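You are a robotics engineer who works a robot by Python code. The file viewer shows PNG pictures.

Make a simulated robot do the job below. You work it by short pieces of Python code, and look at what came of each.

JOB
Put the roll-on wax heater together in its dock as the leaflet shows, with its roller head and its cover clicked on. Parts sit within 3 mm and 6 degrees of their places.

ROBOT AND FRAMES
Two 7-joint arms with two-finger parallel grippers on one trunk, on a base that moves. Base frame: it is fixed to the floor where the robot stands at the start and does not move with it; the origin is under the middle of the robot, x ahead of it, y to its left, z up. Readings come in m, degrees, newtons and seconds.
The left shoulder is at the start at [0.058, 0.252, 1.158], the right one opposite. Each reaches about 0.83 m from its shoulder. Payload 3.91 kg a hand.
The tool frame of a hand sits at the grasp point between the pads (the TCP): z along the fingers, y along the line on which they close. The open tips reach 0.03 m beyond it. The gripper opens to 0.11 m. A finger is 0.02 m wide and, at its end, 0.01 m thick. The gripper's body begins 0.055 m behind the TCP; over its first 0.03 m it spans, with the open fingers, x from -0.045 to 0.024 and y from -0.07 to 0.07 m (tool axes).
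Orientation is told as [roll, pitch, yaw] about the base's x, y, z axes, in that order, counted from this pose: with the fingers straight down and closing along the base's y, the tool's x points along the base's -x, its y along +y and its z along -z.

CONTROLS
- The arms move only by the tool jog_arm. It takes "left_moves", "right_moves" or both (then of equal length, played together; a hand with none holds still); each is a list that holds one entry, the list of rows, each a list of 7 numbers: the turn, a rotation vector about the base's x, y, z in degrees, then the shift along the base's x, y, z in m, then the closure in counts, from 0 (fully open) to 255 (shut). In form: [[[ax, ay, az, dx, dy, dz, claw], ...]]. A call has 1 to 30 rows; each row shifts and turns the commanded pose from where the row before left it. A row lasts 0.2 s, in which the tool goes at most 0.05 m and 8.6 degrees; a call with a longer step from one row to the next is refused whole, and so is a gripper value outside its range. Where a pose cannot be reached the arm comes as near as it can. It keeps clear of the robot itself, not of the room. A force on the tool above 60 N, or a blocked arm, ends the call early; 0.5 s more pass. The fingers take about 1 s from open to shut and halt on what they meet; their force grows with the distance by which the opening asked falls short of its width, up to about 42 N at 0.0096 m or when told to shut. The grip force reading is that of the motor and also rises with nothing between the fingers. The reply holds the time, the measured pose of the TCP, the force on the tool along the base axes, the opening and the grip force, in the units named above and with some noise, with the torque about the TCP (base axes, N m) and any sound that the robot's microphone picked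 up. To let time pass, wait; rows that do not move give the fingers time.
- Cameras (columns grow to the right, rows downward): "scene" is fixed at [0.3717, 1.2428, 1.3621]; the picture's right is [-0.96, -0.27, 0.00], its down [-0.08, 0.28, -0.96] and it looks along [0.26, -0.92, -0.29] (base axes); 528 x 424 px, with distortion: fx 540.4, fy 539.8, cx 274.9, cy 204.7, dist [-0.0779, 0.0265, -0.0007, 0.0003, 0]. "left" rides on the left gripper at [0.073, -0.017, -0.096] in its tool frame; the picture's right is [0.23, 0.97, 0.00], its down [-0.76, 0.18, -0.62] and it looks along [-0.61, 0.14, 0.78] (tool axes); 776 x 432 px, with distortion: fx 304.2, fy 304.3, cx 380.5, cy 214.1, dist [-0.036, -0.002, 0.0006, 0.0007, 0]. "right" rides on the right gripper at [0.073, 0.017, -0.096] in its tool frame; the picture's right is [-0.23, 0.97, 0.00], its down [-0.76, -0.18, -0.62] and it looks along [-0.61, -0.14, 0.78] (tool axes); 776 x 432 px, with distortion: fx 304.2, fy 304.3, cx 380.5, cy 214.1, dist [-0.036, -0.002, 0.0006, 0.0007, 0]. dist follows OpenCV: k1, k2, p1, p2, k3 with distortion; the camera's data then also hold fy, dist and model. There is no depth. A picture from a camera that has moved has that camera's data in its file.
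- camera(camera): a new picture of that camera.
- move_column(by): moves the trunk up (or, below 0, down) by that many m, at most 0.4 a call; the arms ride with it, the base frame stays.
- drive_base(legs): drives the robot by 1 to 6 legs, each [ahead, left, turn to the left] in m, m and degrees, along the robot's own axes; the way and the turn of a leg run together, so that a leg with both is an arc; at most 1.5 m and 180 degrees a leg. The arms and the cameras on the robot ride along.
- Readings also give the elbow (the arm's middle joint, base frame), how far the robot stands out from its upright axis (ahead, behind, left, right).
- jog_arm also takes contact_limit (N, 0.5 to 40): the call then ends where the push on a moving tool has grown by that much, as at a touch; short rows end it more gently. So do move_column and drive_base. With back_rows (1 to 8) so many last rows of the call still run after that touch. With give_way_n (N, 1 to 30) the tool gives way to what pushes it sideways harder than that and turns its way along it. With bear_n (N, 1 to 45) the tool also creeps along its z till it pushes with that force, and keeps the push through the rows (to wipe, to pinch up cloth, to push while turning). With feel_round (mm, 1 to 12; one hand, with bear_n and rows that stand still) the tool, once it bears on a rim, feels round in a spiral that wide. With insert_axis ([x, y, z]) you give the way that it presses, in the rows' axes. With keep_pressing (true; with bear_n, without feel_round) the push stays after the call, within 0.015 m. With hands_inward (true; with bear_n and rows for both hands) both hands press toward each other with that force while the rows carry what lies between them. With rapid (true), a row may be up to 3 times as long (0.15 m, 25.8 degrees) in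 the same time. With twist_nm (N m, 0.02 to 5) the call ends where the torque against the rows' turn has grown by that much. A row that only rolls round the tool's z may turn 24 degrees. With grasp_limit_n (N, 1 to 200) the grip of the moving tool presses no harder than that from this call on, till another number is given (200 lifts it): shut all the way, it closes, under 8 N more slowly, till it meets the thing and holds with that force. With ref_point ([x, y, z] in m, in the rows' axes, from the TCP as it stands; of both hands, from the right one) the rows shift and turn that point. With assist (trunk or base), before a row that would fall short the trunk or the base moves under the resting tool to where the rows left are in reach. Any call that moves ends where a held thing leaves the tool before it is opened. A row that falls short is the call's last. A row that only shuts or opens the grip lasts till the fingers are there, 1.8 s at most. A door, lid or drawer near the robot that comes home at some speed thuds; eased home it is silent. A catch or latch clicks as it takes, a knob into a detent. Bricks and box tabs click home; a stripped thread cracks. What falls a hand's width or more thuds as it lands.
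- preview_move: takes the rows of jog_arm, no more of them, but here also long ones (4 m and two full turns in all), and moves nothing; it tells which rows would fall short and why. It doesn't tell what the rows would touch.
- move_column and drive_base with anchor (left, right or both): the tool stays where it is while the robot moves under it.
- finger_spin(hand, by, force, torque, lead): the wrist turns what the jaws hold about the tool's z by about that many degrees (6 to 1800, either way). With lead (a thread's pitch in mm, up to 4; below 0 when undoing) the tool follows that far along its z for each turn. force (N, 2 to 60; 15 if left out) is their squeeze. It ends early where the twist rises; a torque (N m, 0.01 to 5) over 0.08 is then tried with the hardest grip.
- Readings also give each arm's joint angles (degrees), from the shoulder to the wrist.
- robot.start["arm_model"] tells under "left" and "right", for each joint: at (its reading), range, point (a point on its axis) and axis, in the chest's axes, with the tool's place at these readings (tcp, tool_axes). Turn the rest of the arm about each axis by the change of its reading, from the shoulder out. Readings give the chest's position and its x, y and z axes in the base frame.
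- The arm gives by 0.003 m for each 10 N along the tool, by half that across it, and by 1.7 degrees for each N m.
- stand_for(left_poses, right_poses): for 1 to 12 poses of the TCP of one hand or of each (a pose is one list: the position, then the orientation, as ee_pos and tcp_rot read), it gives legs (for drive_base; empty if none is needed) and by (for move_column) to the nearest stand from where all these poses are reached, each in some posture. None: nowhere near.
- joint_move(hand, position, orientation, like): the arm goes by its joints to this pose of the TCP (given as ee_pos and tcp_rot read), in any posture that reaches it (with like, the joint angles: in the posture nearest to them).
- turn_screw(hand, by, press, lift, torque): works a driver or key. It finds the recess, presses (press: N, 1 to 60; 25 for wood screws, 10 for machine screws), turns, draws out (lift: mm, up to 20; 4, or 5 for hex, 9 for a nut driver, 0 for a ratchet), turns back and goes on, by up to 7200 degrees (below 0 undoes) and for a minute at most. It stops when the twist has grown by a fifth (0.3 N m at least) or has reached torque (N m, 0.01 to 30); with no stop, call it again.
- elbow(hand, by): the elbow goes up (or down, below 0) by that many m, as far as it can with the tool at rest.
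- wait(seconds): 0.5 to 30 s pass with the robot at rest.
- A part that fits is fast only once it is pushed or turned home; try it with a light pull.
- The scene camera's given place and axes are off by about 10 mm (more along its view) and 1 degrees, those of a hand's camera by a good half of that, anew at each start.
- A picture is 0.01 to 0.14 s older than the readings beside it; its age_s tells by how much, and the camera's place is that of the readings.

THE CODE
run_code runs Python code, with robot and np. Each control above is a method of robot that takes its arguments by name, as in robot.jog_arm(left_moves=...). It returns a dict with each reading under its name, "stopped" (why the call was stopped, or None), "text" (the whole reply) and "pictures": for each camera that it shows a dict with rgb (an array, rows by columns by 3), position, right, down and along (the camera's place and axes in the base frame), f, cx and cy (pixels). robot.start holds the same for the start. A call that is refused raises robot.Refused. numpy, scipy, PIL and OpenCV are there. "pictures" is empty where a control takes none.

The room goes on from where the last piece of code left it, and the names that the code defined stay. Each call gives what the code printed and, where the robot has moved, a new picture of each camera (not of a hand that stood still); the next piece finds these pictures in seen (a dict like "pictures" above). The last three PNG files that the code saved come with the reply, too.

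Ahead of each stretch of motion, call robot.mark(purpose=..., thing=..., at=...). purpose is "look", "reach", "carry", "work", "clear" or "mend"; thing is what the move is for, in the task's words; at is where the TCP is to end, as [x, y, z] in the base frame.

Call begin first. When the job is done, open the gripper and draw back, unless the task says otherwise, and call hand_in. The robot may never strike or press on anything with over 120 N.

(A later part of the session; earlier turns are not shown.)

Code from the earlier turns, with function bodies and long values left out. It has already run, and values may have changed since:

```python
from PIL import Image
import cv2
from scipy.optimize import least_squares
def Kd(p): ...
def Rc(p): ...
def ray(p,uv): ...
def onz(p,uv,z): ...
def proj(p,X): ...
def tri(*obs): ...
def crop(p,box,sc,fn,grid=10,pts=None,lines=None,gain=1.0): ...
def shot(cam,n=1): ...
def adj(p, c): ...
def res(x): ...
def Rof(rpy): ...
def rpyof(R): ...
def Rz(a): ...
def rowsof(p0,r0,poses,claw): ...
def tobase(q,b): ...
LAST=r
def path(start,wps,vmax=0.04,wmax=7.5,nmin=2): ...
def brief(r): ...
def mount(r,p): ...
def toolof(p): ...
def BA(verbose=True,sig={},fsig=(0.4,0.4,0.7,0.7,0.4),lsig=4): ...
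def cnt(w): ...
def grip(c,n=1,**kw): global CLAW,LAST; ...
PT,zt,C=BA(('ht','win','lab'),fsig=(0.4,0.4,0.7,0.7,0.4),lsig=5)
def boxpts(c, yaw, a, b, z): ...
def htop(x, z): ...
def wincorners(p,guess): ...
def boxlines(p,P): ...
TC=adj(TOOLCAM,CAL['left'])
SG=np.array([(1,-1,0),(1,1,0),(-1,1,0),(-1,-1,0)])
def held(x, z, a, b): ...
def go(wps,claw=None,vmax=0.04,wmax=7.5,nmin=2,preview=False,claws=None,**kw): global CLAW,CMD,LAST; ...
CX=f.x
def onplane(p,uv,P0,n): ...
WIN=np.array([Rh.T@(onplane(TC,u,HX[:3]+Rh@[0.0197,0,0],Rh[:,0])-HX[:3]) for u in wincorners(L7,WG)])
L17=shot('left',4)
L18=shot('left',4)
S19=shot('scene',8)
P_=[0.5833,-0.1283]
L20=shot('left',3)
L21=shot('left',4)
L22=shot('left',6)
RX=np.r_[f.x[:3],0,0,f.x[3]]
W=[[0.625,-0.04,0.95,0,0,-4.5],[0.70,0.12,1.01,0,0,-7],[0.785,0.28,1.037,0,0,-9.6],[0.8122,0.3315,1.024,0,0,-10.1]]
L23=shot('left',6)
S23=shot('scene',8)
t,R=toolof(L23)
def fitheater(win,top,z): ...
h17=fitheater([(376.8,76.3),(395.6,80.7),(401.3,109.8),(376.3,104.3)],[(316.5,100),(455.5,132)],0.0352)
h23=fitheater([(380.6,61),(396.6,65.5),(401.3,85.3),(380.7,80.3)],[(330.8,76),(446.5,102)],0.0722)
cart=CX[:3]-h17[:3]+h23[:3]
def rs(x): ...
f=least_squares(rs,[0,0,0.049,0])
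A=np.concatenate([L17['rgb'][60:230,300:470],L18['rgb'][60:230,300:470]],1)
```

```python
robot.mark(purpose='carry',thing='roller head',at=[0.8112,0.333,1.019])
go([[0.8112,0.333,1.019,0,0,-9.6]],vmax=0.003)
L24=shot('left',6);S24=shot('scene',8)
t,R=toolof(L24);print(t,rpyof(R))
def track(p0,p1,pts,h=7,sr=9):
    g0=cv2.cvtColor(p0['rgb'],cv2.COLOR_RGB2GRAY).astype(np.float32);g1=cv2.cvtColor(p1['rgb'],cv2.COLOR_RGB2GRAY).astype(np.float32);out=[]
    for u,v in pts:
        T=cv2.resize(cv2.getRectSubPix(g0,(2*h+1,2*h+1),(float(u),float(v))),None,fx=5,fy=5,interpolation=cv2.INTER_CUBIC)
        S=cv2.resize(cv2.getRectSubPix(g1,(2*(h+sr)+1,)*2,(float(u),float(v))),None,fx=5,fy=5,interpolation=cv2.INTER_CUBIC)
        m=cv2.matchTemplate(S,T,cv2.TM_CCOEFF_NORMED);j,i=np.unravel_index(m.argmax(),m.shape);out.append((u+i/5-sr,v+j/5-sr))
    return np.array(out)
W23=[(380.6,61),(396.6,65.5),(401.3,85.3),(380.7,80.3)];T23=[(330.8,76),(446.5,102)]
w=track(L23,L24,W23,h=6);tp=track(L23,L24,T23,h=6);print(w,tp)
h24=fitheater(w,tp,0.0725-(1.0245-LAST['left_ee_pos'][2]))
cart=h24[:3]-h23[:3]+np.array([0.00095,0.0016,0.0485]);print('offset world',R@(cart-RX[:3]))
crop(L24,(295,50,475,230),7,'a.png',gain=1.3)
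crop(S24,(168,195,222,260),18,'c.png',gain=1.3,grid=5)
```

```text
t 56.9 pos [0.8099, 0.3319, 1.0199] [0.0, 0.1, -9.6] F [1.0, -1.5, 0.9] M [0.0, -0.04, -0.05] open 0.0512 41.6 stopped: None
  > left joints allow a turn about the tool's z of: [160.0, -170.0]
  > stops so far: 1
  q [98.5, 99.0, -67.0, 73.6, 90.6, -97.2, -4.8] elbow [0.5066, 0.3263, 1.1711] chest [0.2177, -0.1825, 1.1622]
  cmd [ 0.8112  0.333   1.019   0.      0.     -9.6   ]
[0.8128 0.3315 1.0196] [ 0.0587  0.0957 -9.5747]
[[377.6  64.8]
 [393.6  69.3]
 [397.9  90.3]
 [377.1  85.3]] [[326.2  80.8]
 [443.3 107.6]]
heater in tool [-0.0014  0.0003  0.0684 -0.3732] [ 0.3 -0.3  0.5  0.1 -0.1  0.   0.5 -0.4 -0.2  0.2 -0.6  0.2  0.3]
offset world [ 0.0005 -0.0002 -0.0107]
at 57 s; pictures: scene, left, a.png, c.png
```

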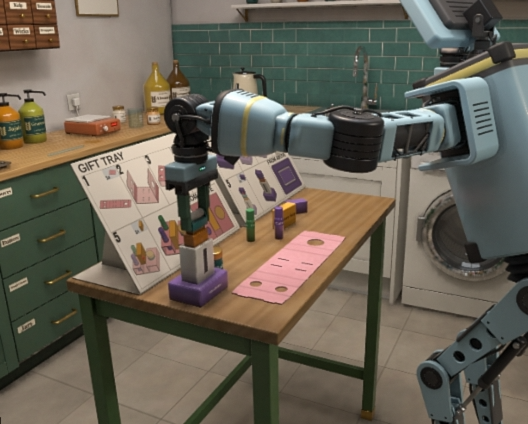

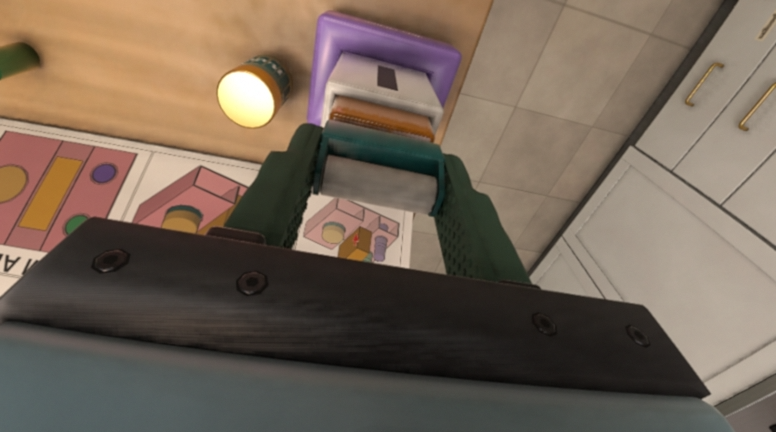

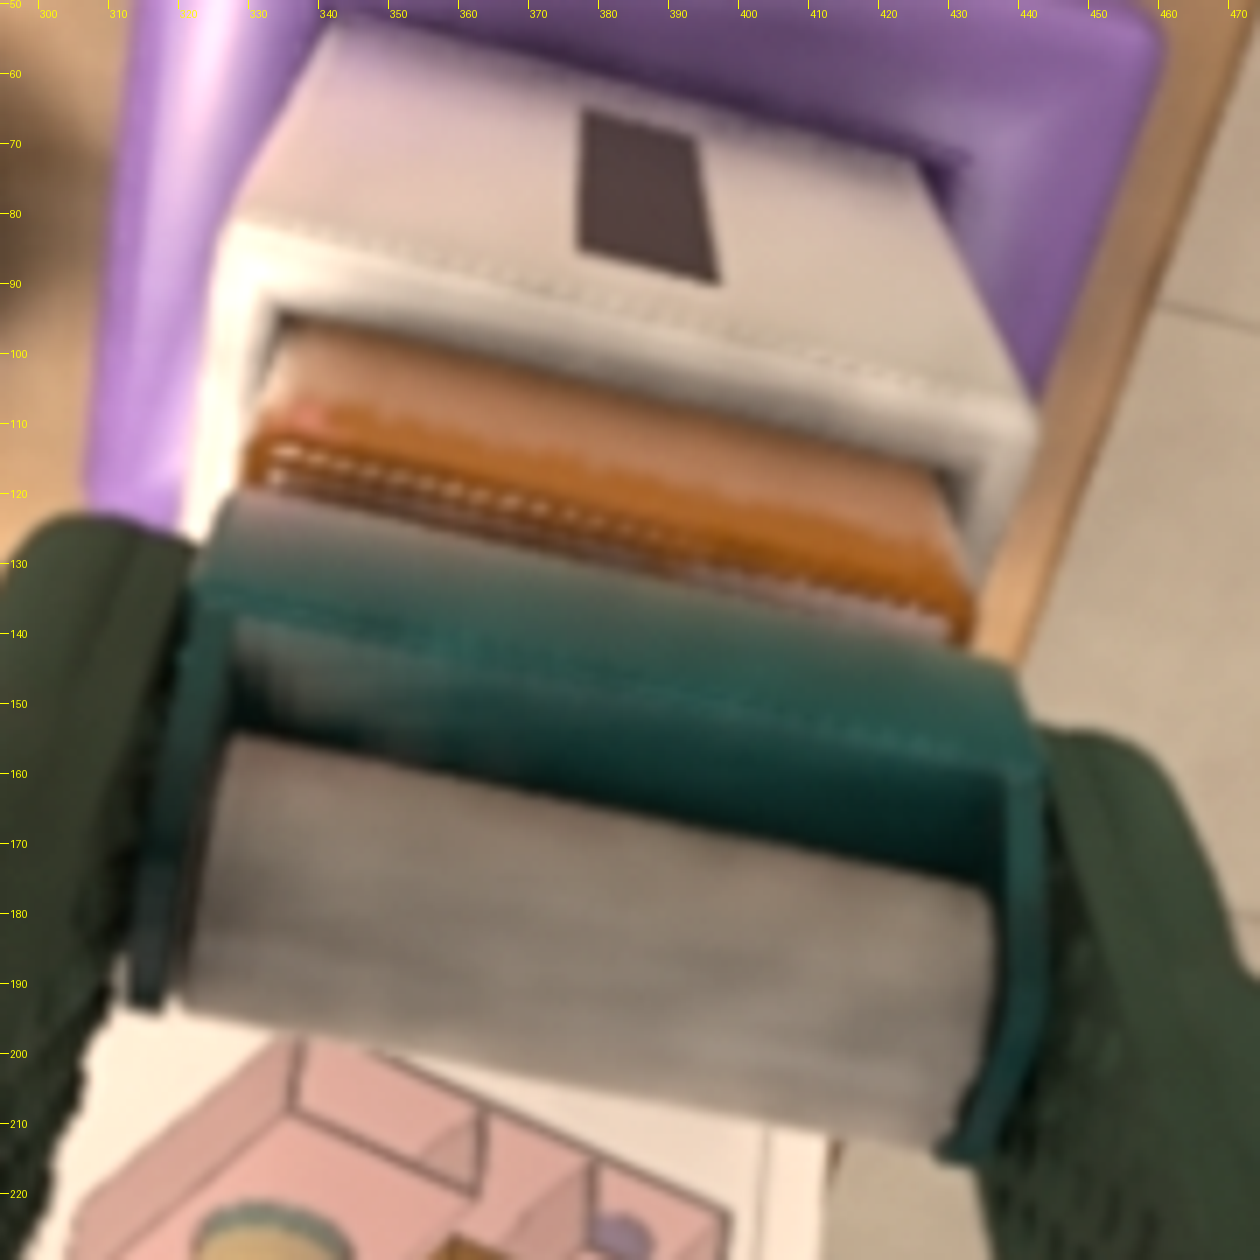

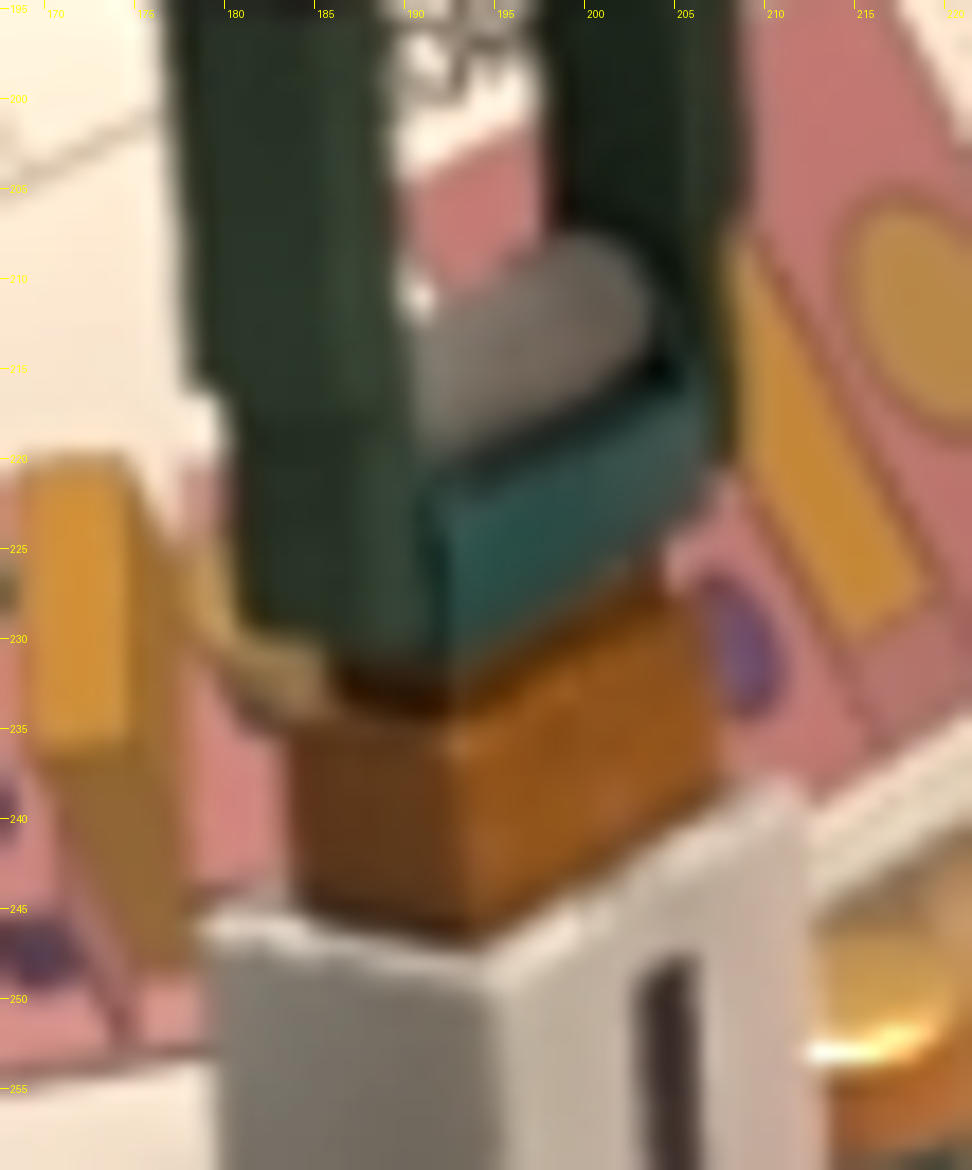

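```python
robot.mark(purpose='work',thing='roller head',at=[0.8114,0.3328,1.008])
r=go([[0.8114,0.3328,1.003,0,0,-9.5]],vmax=0.0015,contact_limit=10)
L25=shot('left',4);S25=shot('scene',8)
t,R=toolof(L25);print(t,rpyof(R))
crop(L25,(295,50,475,230),7,'a.png',gain=1.3)
crop(S25,(168,195,222,260),18,'c.png',gain=1.3,grid=5)
```

```text
t 59.1 pos [0.8111, 0.3312, 1.0147] [0.1, -0.3, -9.5] F [0.6, 0.3, -0.3] M [0.0, -0.04, 0.03] open 0.0512 41.5 stopped: stopped in row 9 (left hand): the force on the tool changed by as much as was asked; the commanded pose now lies on the row's line, as far along as the tool got
  > left joints allow a turn about the tool's z of: [160.0, -170.0]
  > stops so far: 1
  > stopped in row 9 (left hand): the force on the tool changed by as much as was asked; the commanded pose now lies on the row's line, as far along as the tool got
  q [98.1, 99.6, -67.6, 74.3, 91.2, -95.7, -4.4] elbow [0.5034, 0.3314, 1.1732] chest [0.2177, -0.1826, 1.1621]
  cmd [ 0.8113  0.3329  1.0147  0.      0.     -9.5731]
[0.8112 0.3318 1.0146] [ 0.2071 -0.3732 -9.3773]
at 59 s; pictures: scene, left, a.png, c.png
```

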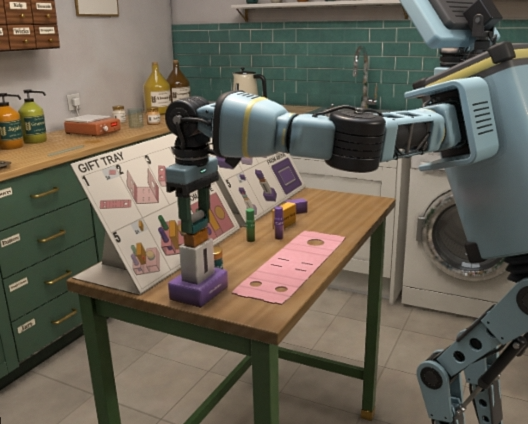

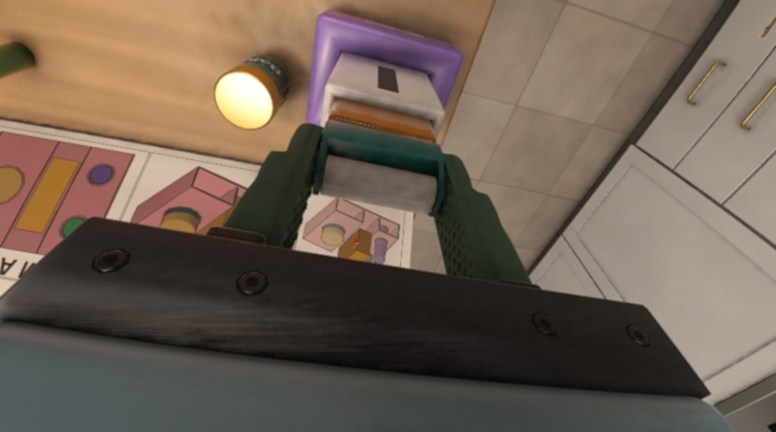

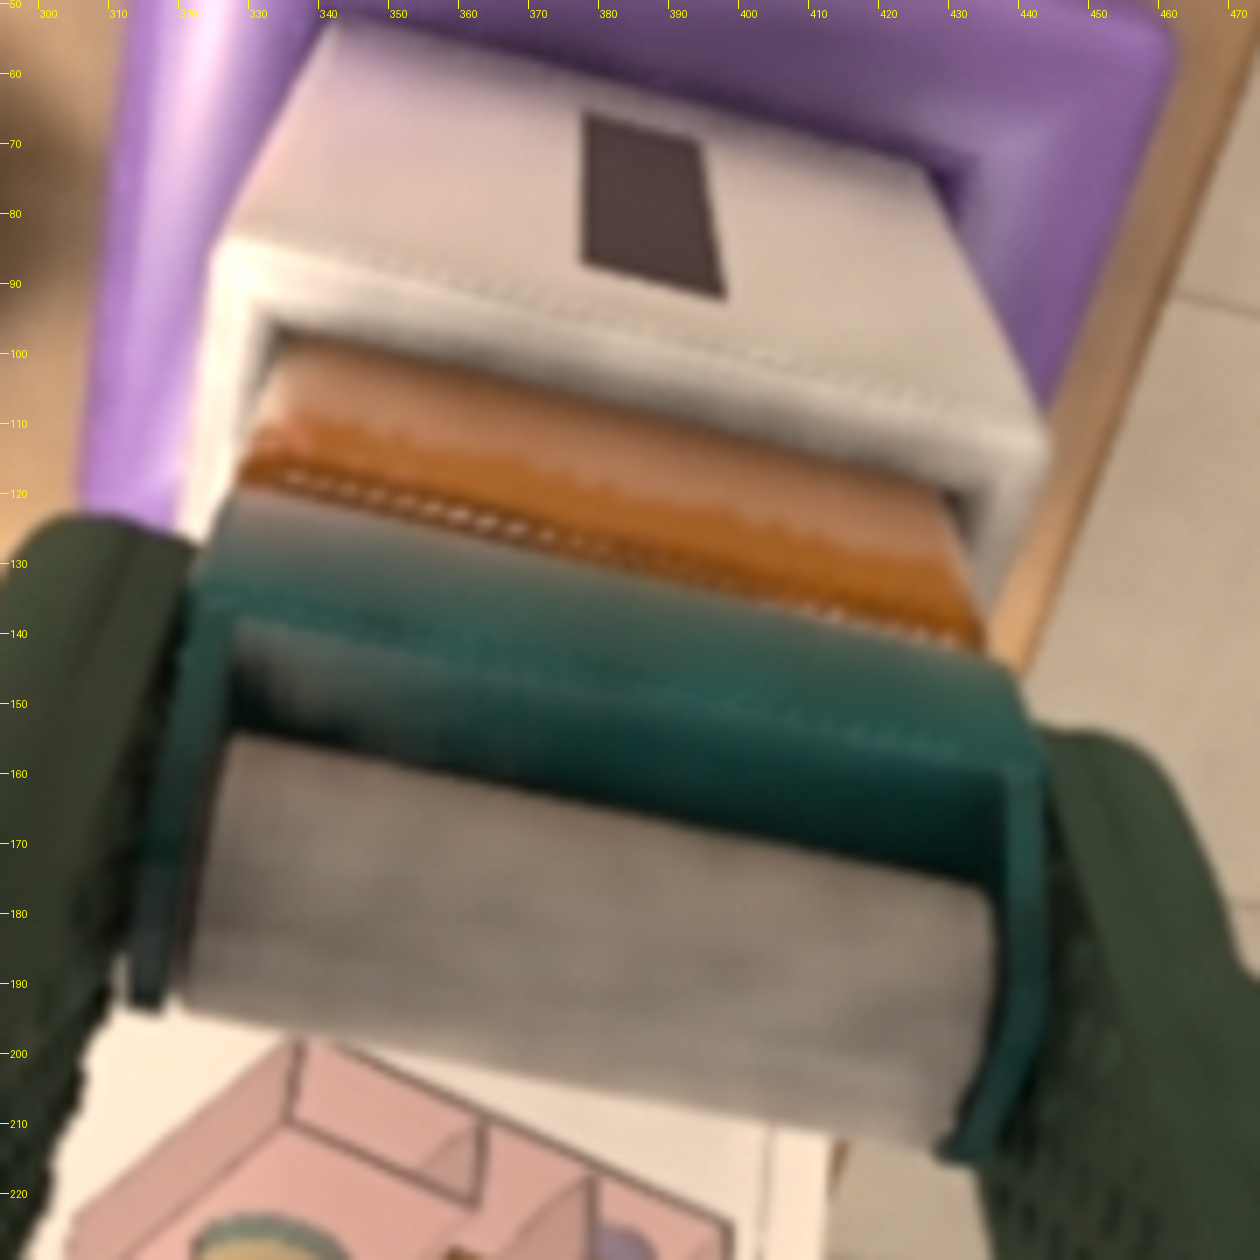

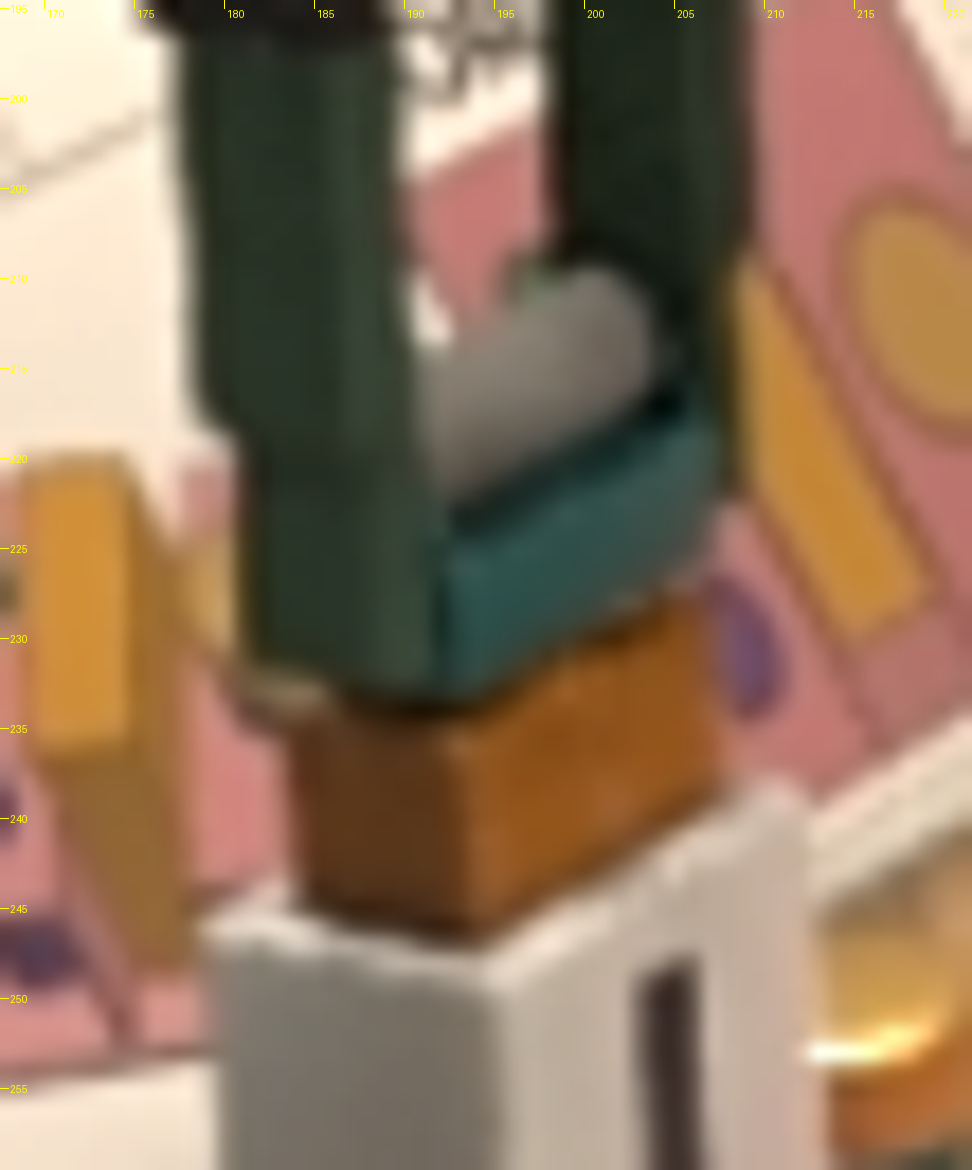

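```python
def rs(x):
    X=CX[:6].copy();X[0]+=x[3]
    return np.r_[(proj(TC,held(X,-x[0],x[1],x[2]))-[(327,163.5),(437,186),(423.6,218),(321.7,199.7)]).ravel(),x[3]/0.0002]
f=least_squares(rs,[0.008,0.02,0.008,0]);print('neck h,a,b',f.x,f.fun.round(1))
w=track(L24,L25,w,h=6);tp=track(L24,L25,tp,h=6);print(w,tp)
t,R=toolof(L25)
def fitheaterR(win,top,z,R):
    # heater upright in the world, tool tilted as read
    Rt=R.T@Rof([0,0,rpyof(R)[2]])
    def rs(x):
        Rr=Rt@Rz(x[3]);P=x[:3]+(SG[:2]*[0.0195,0.0316,0])@Rr.T
        return np.r_[(proj(TC,P)-top).ravel()*0.5,(proj(TC,x[:3]+WIN@Rr.T)-win).ravel(),(x[2]-z)/0.001*0.5]
    f=least_squares(rs,[0,0,z,0]);print('heater in tool',f.x,f.fun.round(1));return f.x,Rt
h23r,Rt23=fitheaterR(W23,T23,0.0722,toolof(L23)[1])
h25,Rt=fitheaterR(w,tp,0.0628,R)
rel=Rt23.T@(np.array([0.00095,0.0016,0.0485])-h23r[:3]);print(rel)
print('offset world',R@(h25[:3]+Rt@rel-RX[:3]))
```

```text
neck h,a,b [0.0085 0.021  0.0081 0.    ] [-0.5  0.4 -0.4 -0.5 -0.2 -0.  -0.2  0.1  0.2]
[[377.8  65.2]
 [394.4  69.9]
 [398.7  92.5]
 [377.7  87.3]] [[325.2  83. ]
 [444.9 109.6]]
heater in tool [ 0.0006  0.0021  0.0724 -0.6716] [ 0.4 -0.4  0.5 -0.  -0.2  0.2  0.2 -0.3 -0.1  0.1 -0.4  0.2  0.1]
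heater in tool [-0.0011  0.0006  0.0636 -0.4686] [ 0.3 -0.2  0.9  0.3 -0.1  0.2  0.3 -0.4  0.   0.  -0.7  0.1  0.4]
[ 0.0003 -0.0005 -0.0239]
offset world [ 0.0005  0.0001 -0.0059]
at 59 s; pictures: none, as the robot has not moved
```

```python
robot.mark(purpose='work',thing='roller head',at=[0.8116,0.333,1.0088])
r=go([[0.8118,0.333,0.995,0,0,-9.4]],vmax=0.002,contact_limit=30)
L26=shot('left',4);S26=shot('scene',8)
t,R=toolof(L26);print(t,rpyof(R))
crop(L26,(295,50,475,230),7,'a.png',gain=1.3)
crop(S26,(168,195,222,260),18,'c.png',gain=1.3,grid=5)
```

```text
t 62.1 pos [0.8114, 0.3326, 1.012] [0.1, -0.2, -9.4] F [-0.4, -1.4, 3.9] M [0.01, -0.04, -0.03] open 0.0512 42.0 stopped: stopped in row 12 (left hand): the force on the tool changed by as much as was asked; the commanded pose now lies on the row's line, as far along as the tool got
  > left joints allow a turn about the tool's z of: [160.0, -170.0]
  > heard: snap
  > stops so far: 1
  > stopped in row 12 (left hand): the force on the tool changed by as much as was asked; the commanded pose now lies on the row's line, as far along as the tool got
  q [97.1, 99.3, -67.5, 73.5, 91.4, -95.1, -4.8] elbow [0.5057, 0.3309, 1.1712] chest [0.2162, -0.1832, 1.1618]
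  cmd [ 0.8113  0.333   1.012   0.      0.     -9.5492]
[0.8137 0.3332 1.0117] [ 0.2029 -0.1536 -9.3503]
at 62 s; pictures: scene, left, a.png, c.png
```

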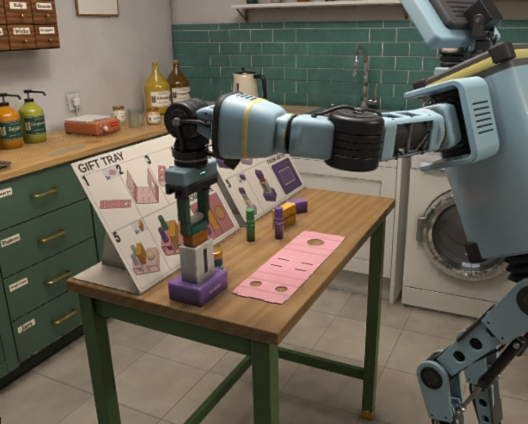

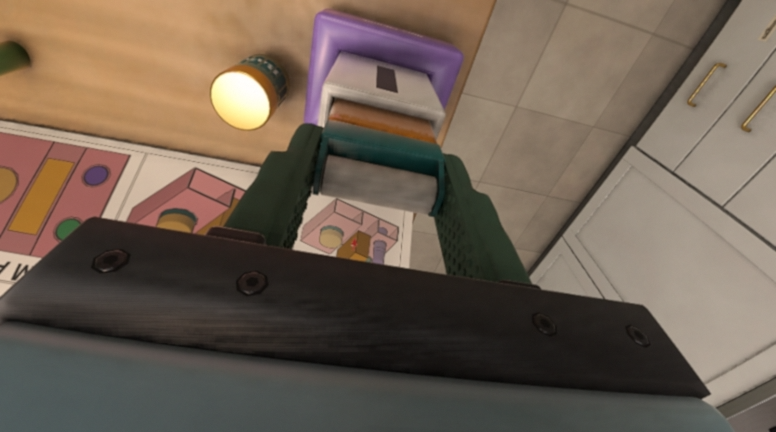

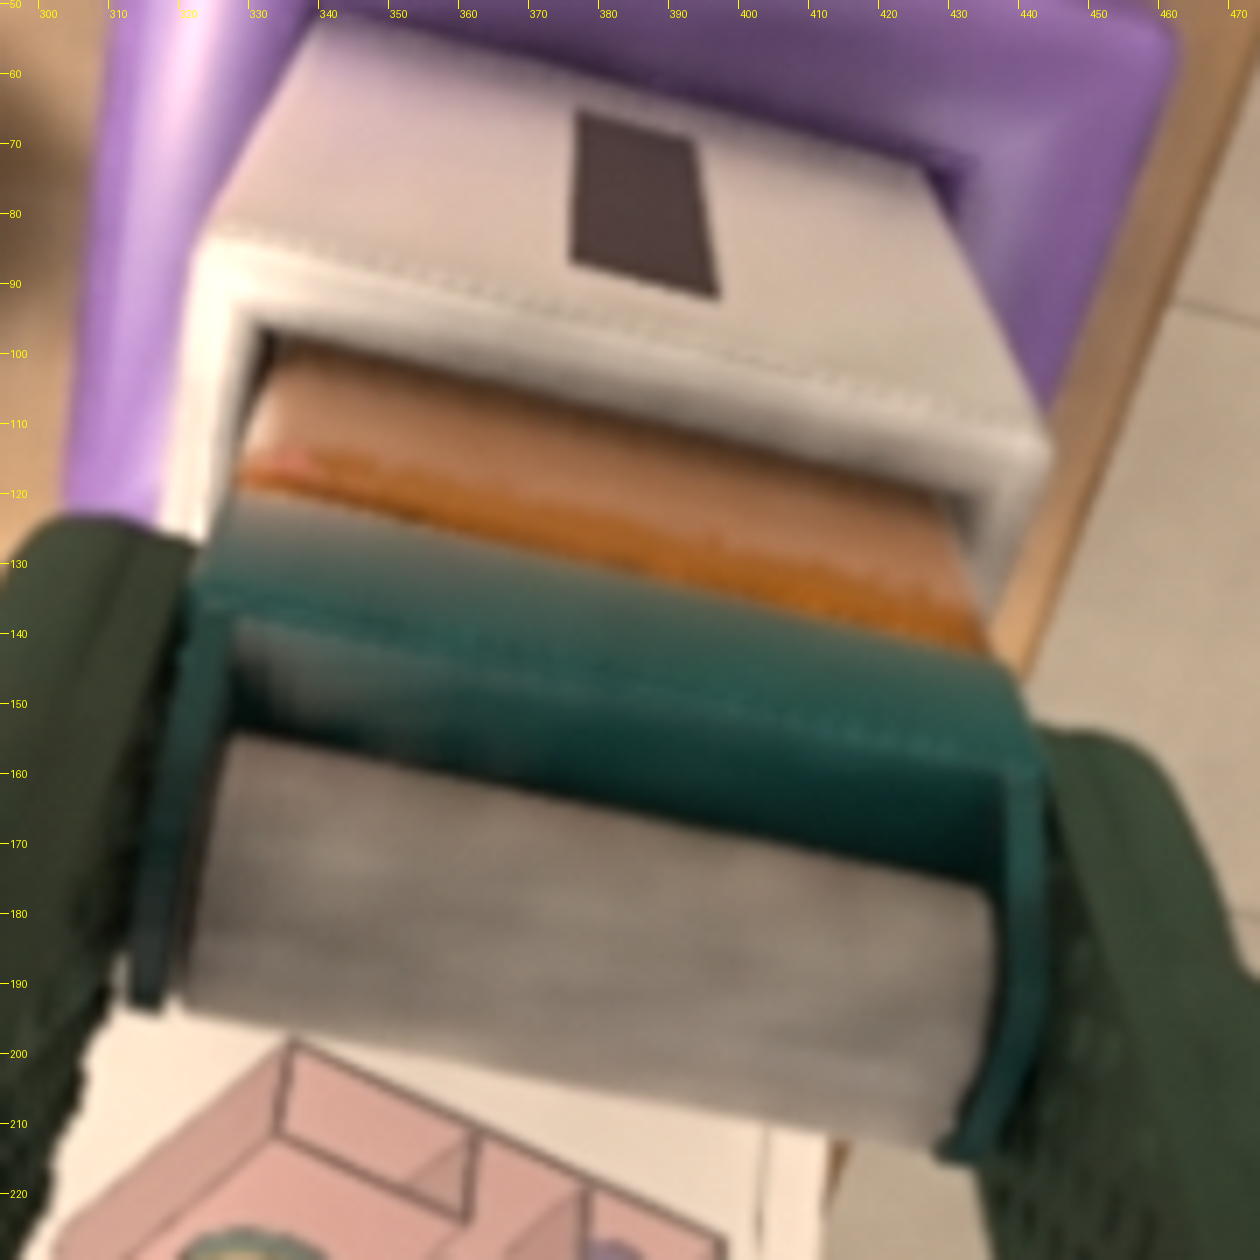

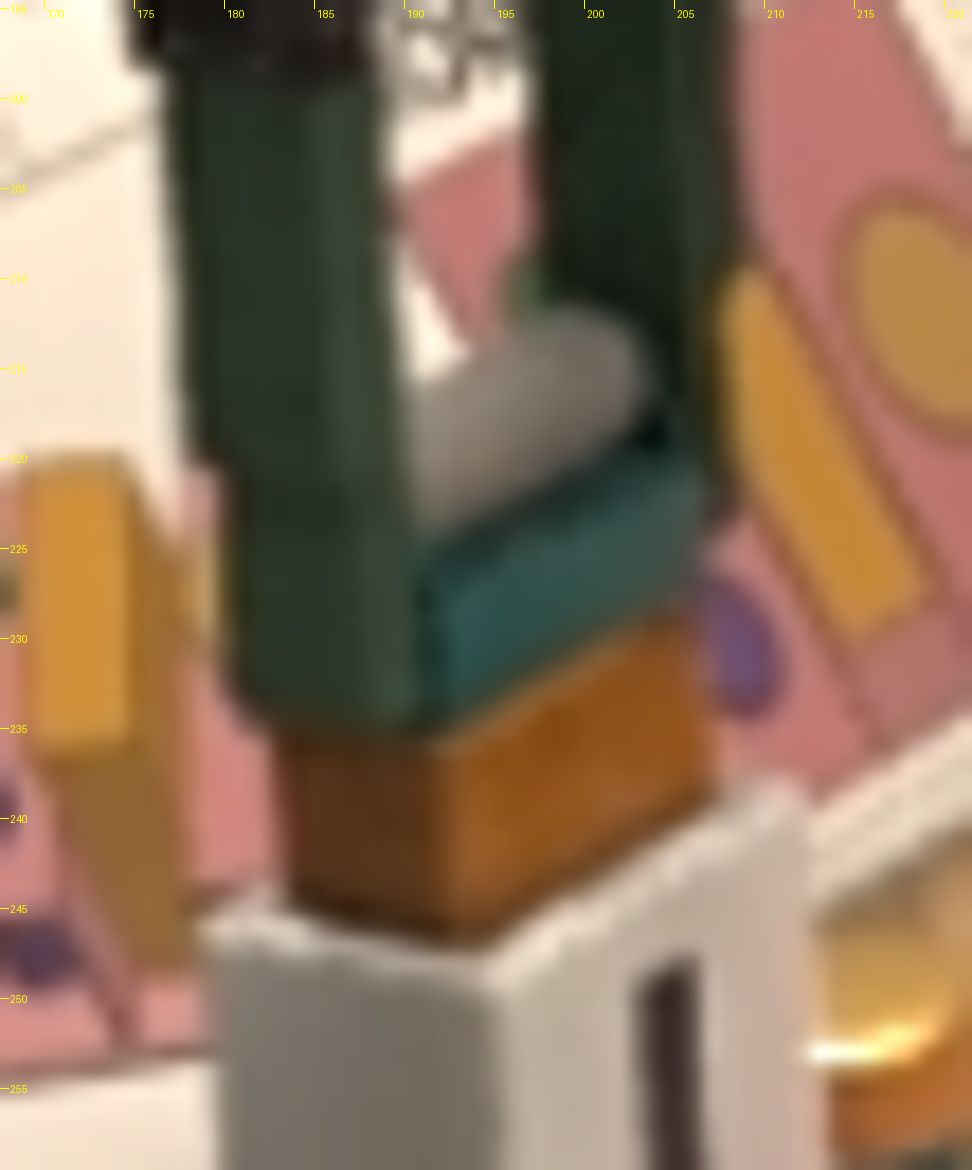

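```python
def strip(ps,box,sc,fn,gain=1.3):
    x0,y0,x1,y1=box
    A=np.concatenate([p['rgb'][y0:y1,x0:x1] for p in ps],1)
    Image.fromarray(np.clip(A*gain,0,255).astype(np.uint8)).resize((A.shape[1]*sc,A.shape[0]*sc),Image.BICUBIC).save(fn)
for p in(S23,S24,S25,S26): print(track(S25,p,[(199,219)],h=7,sr=8))
robot.mark(purpose='work',thing='roller head',at=[0.8113,0.333,1.019])
r=go([[0.8113,0.333,1.0195,0,0,-9.55]],vmax=0.002,contact_limit=5)
L27=shot('left',4);S27=shot('scene',8)
strip([S19,S25,S26,S27],(178,205,215,255),11,'c.png')
crop(L27,(295,50,475,230),7,'a.png',gain=1.3)
```

```text
[[198.4 214.4]]
[[198.4 217.2]]
[[199. 219.]]
[[198.8 220.8]]
t 63.5 pos [0.8123, 0.3334, 1.0166] [-0.1, -0.1, -9.5] F [0.3, 0.8, -0.5] M [0.02, 0.0, 0.02] open 0.0512 41.9 stopped: None
  > left joints allow a turn about the tool's z of: [160.0, -170.0]
  > stops so far: 1
  q [97.2, 99.3, -66.8, 73.6, 91.3, -96.0, -4.7] elbow [0.5046, 0.3265, 1.1731] chest [0.2178, -0.1817, 1.1623]
  cmd [ 0.8113  0.333   1.0195  0.      0.     -9.55  ]
at 64 s; pictures: scene, left, c.png, a.png
```

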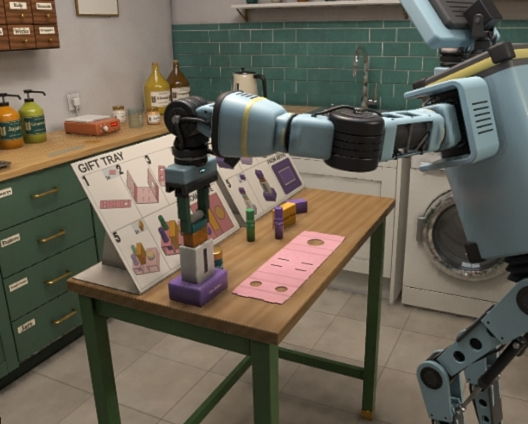

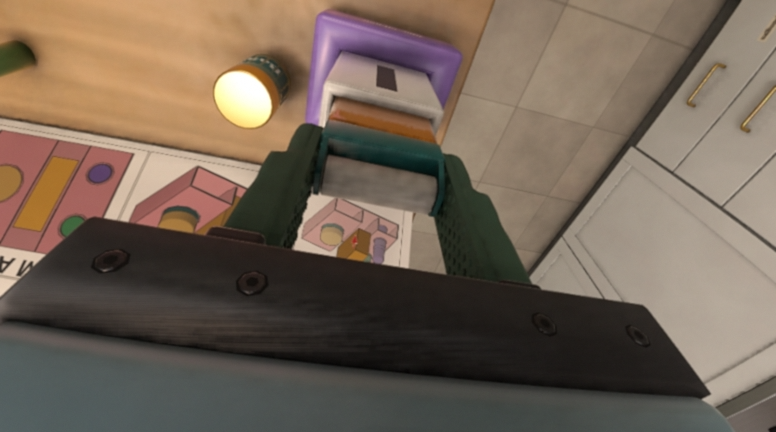

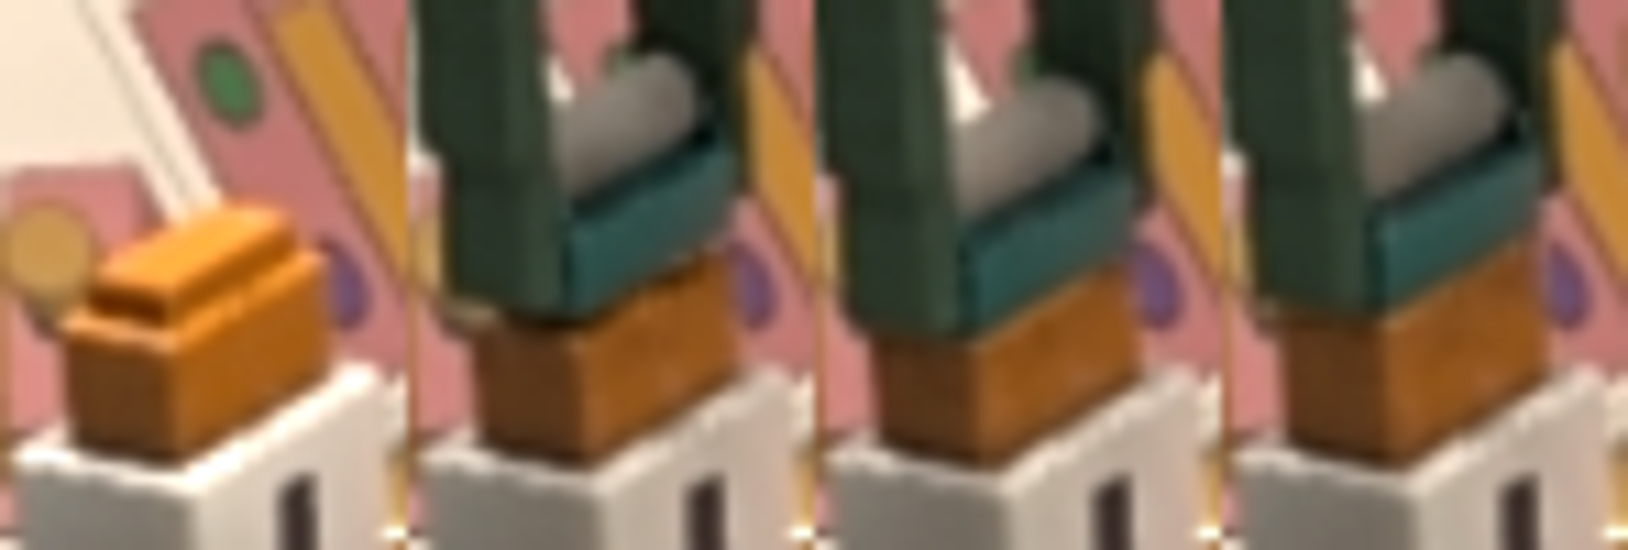

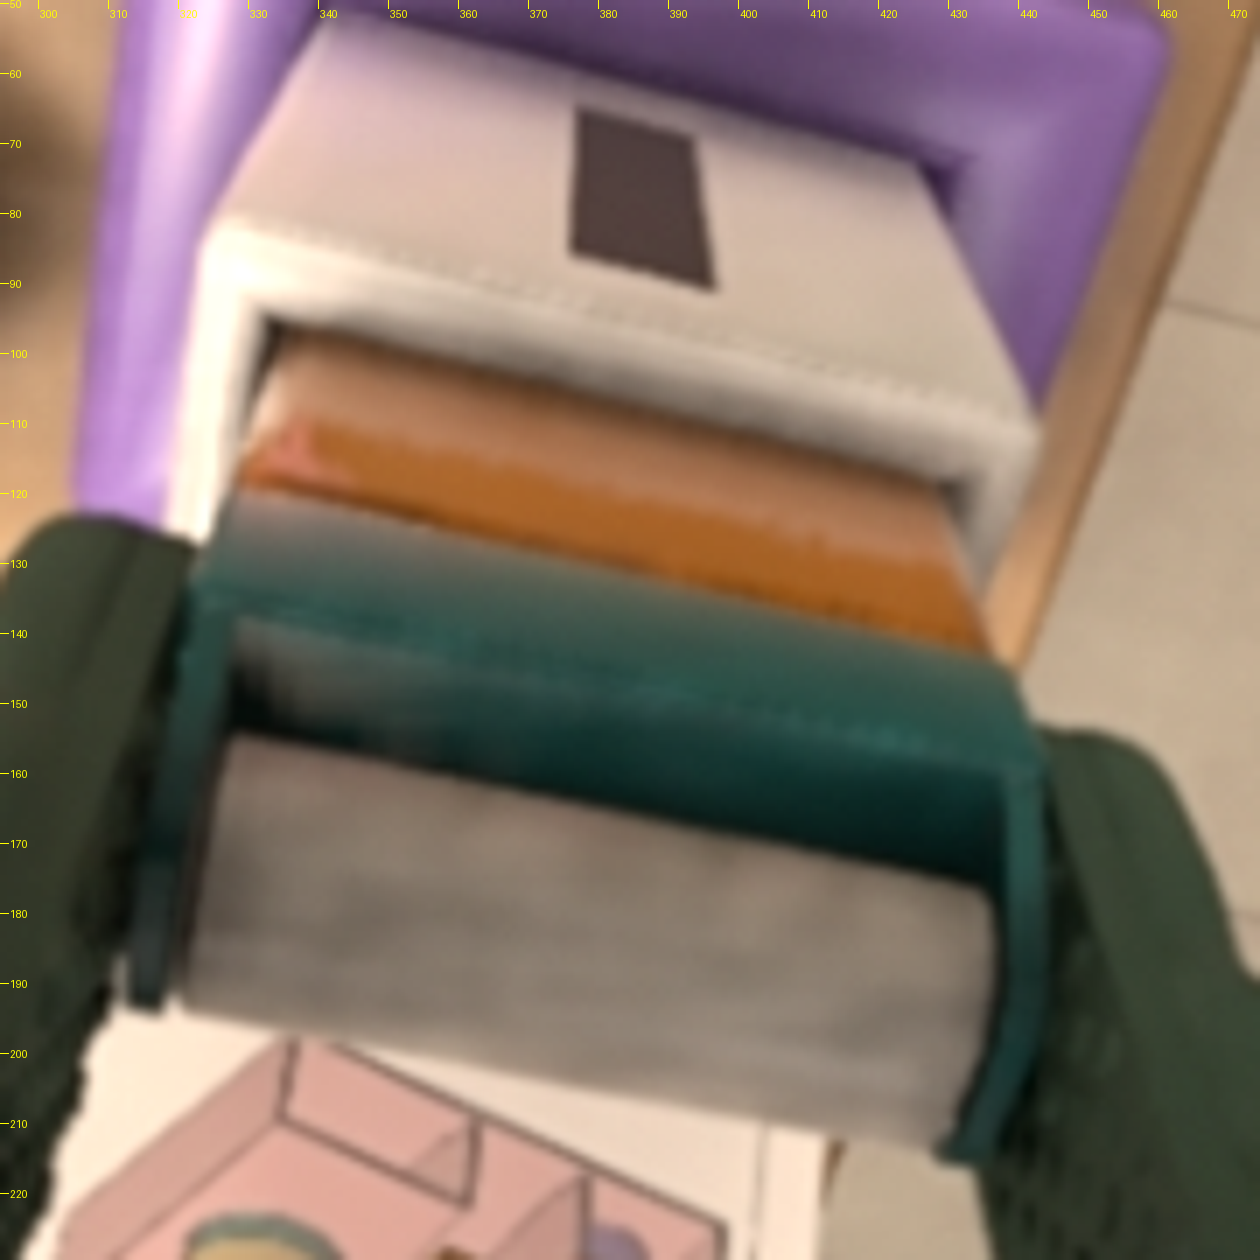

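```python
robot.mark(purpose='work',thing='roller head',at=[0.8108,0.332,1.012])
r=go([[0.8106,0.332,1.005,0,0,-9.7]],vmax=0.002,contact_limit=8)
robot.mark(purpose='clear',thing='roller head',at=[0.811,0.332,1.055])
grip(cnt(0.075))
L28=shot('left',4)
cv=np.array([PT[k] for k in('cov','cov2','cov3','cov4')]);cc=cv.mean(0)
d=(cv[1]-cv[0]+cv[2]-cv[3])/2;yw=np.degrees(np.arctan2(d[1],d[0]))-90;print(cc,yw,np.linalg.norm(d),np.linalg.norm((cv[3]-cv[0]+cv[2]-cv[1])/2))
crop(L28,(295,50,475,230),7,'a.png',gain=1.3)
W=[[0.8108,0.331,1.055,0,0,-9.7],[0.785,0.25,1.075,0,0,-14],[0.745,0.0,1.04,0,0,-33],[0.748,-0.18,0.985,0,0,yw+2],[cc[0]-0.001,cc[1]-0.0005,0.945,0,0,yw]]
go(W,preview=True,vmax=0.045)
```

```text
t 65.4 pos [0.8119, 0.3314, 1.0117] [0.0, -0.1, -9.5] F [-0.5, 1.1, 0.8] M [0.06, -0.01, 0.02] open 0.0512 41.2 stopped: stopped in row 7 (left hand): the force on the tool changed by as much as was asked; the commanded pose now lies on the row's line, as far along as the tool got
  > left joints allow a turn about the tool's z of: [160.0, -170.0]
  > stops so far: 1
  > stopped in row 7 (left hand): the force on the tool changed by as much as was asked; the commanded pose now lies on the row's line, as far along as the tool got
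  q [96.7, 99.3, -67.1, 73.7, 91.5, -95.2, -4.6] elbow [0.5046, 0.3265, 1.1731] chest [0.2175, -0.1819, 1.1623]
  cmd [ 0.8109  0.3325  1.0117  0.      0.     -9.631 ]
t 66.0 pos [0.8107, 0.3336, 1.0095] [0.0, -0.1, -9.5] F [-0.4, -0.1, -0.3] M [-0.01, -0.01, 0.03] open 0.0752 0.0 stopped: None
  > left joints allow a turn about the tool's z of: [160.0, -170.0]
  > stops so far: 1
  q [96.6, 99.4, -67.3, 73.8, 91.6, -94.9, -4.7] elbow [0.5046, 0.3265, 1.1731] chest [0.2177, -0.1818, 1.1623]
[ 0.7498 -0.2166  0.8751] -50.3218222436437 0.05679239157456815 0.031699936104466614
16 every row is in reach
at 66 s; pictures: scene, left, a.png
```

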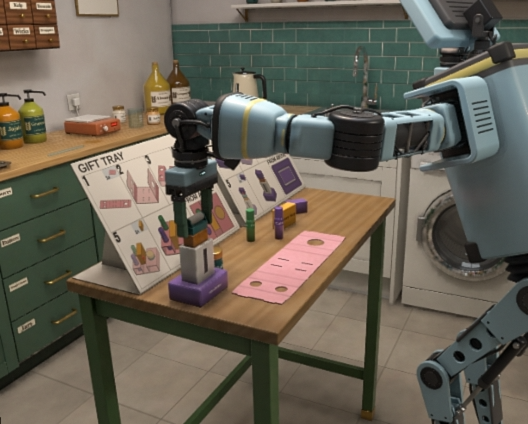

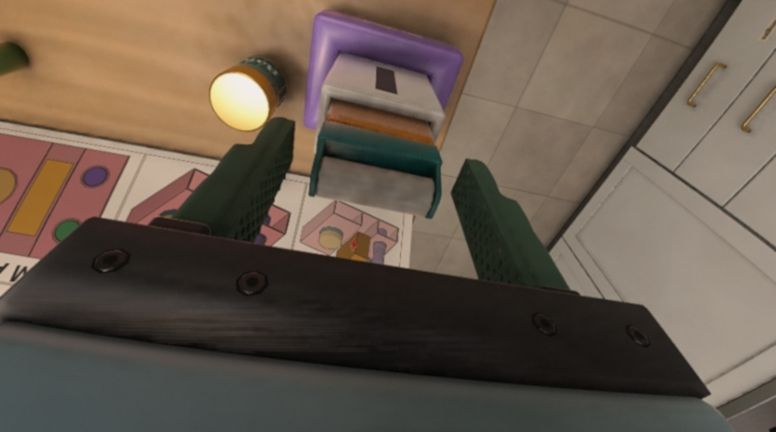

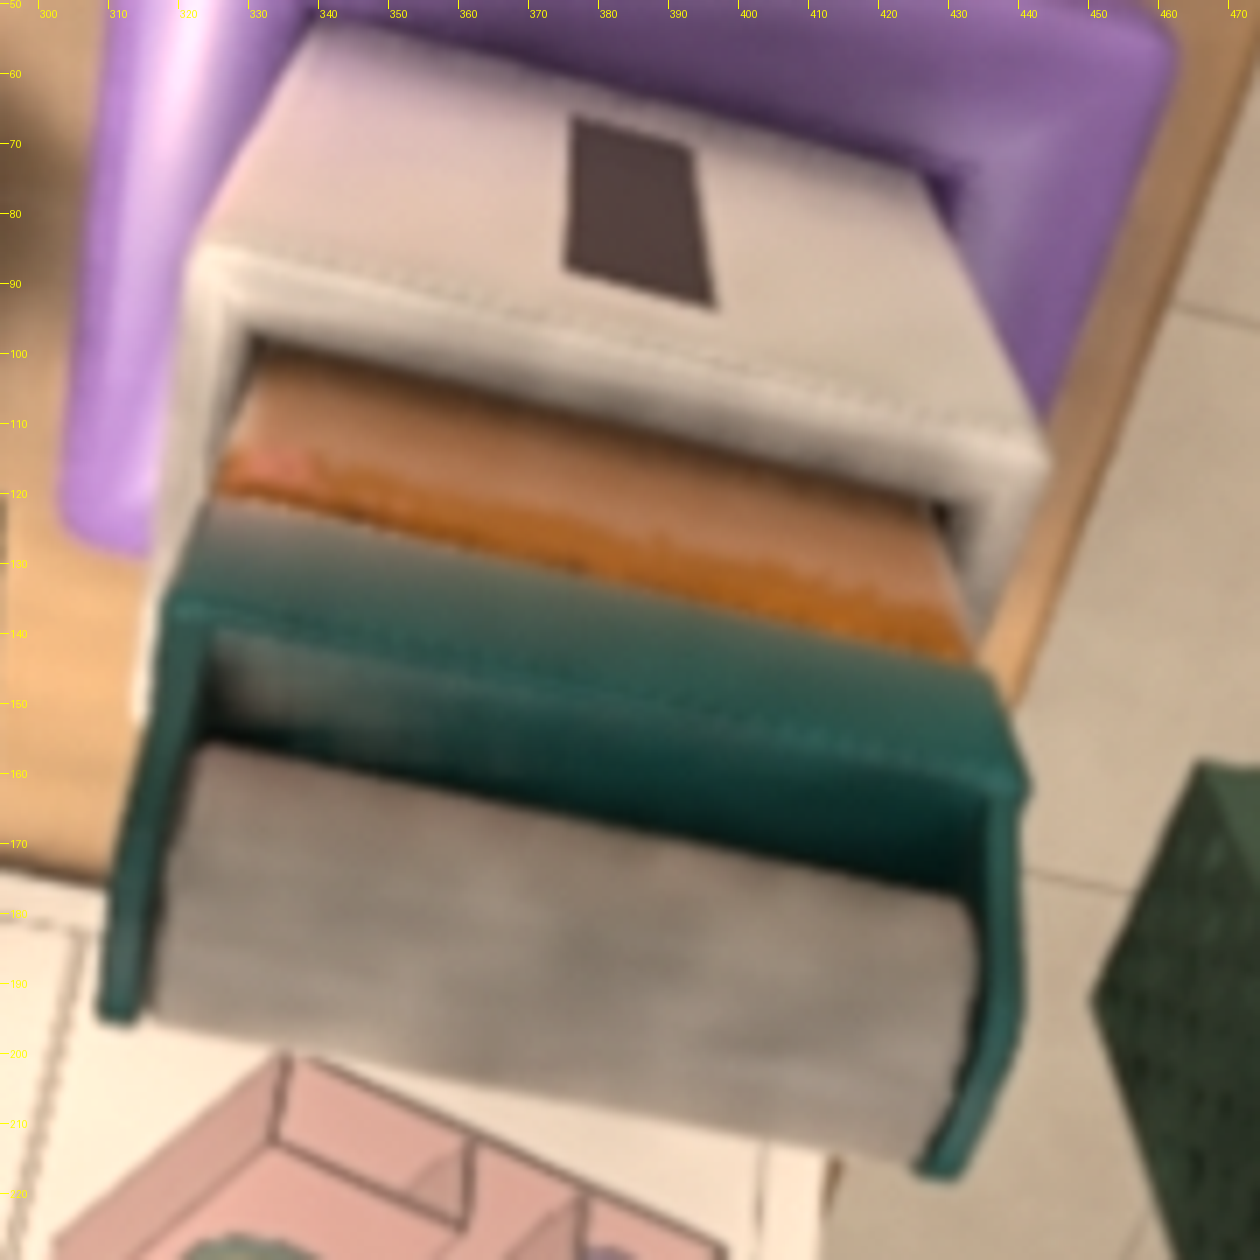

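```python
print([onz(C['L1'],u,zt) for u in[(370,202.3),(487,189.7)]])
robot.mark(purpose='reach',thing='cover',at=[float(v) for v in W[-1][:3]])
go(W,vmax=0.045)
L29=shot('left',6);S29=shot('scene',8)
t,R=toolof(L29);print(t,rpyof(R))
crop(L29,(310,55,460,175),9,'a.png',gain=1.3)
crop(S29,(160,195,235,315),10,'c.png',gain=1.2,grid=5)
```

```text
[array([ 0.8127, -0.3036,  0.8412]), array([ 0.8407, -0.1236,  0.8412])]
t 69.8 pos [0.7484, -0.2173, 0.9465] [0.2, 0.1, -50.3] F [0.1, -0.3, 0.2] M [-0.01, -0.01, 0.01] open 0.0752 0.1 stopped: None
  > left joints allow a turn about the tool's z of: [200.0, -140.0]
  > stops so far: 1
  q [97.3, 42.5, -68.5, 98.9, 78.2, -101.1, 32.2] elbow [0.6808, 0.0787, 1.0828] chest [0.2174, -0.1809, 1.1632]
  cmd [  0.7488  -0.2171   0.945    0.       0.     -50.3218]
[ 0.7506 -0.2169  0.9452] [  0.2336   0.0975 -50.3573]
at 70 s; pictures: scene, left, a.png, c.png
```

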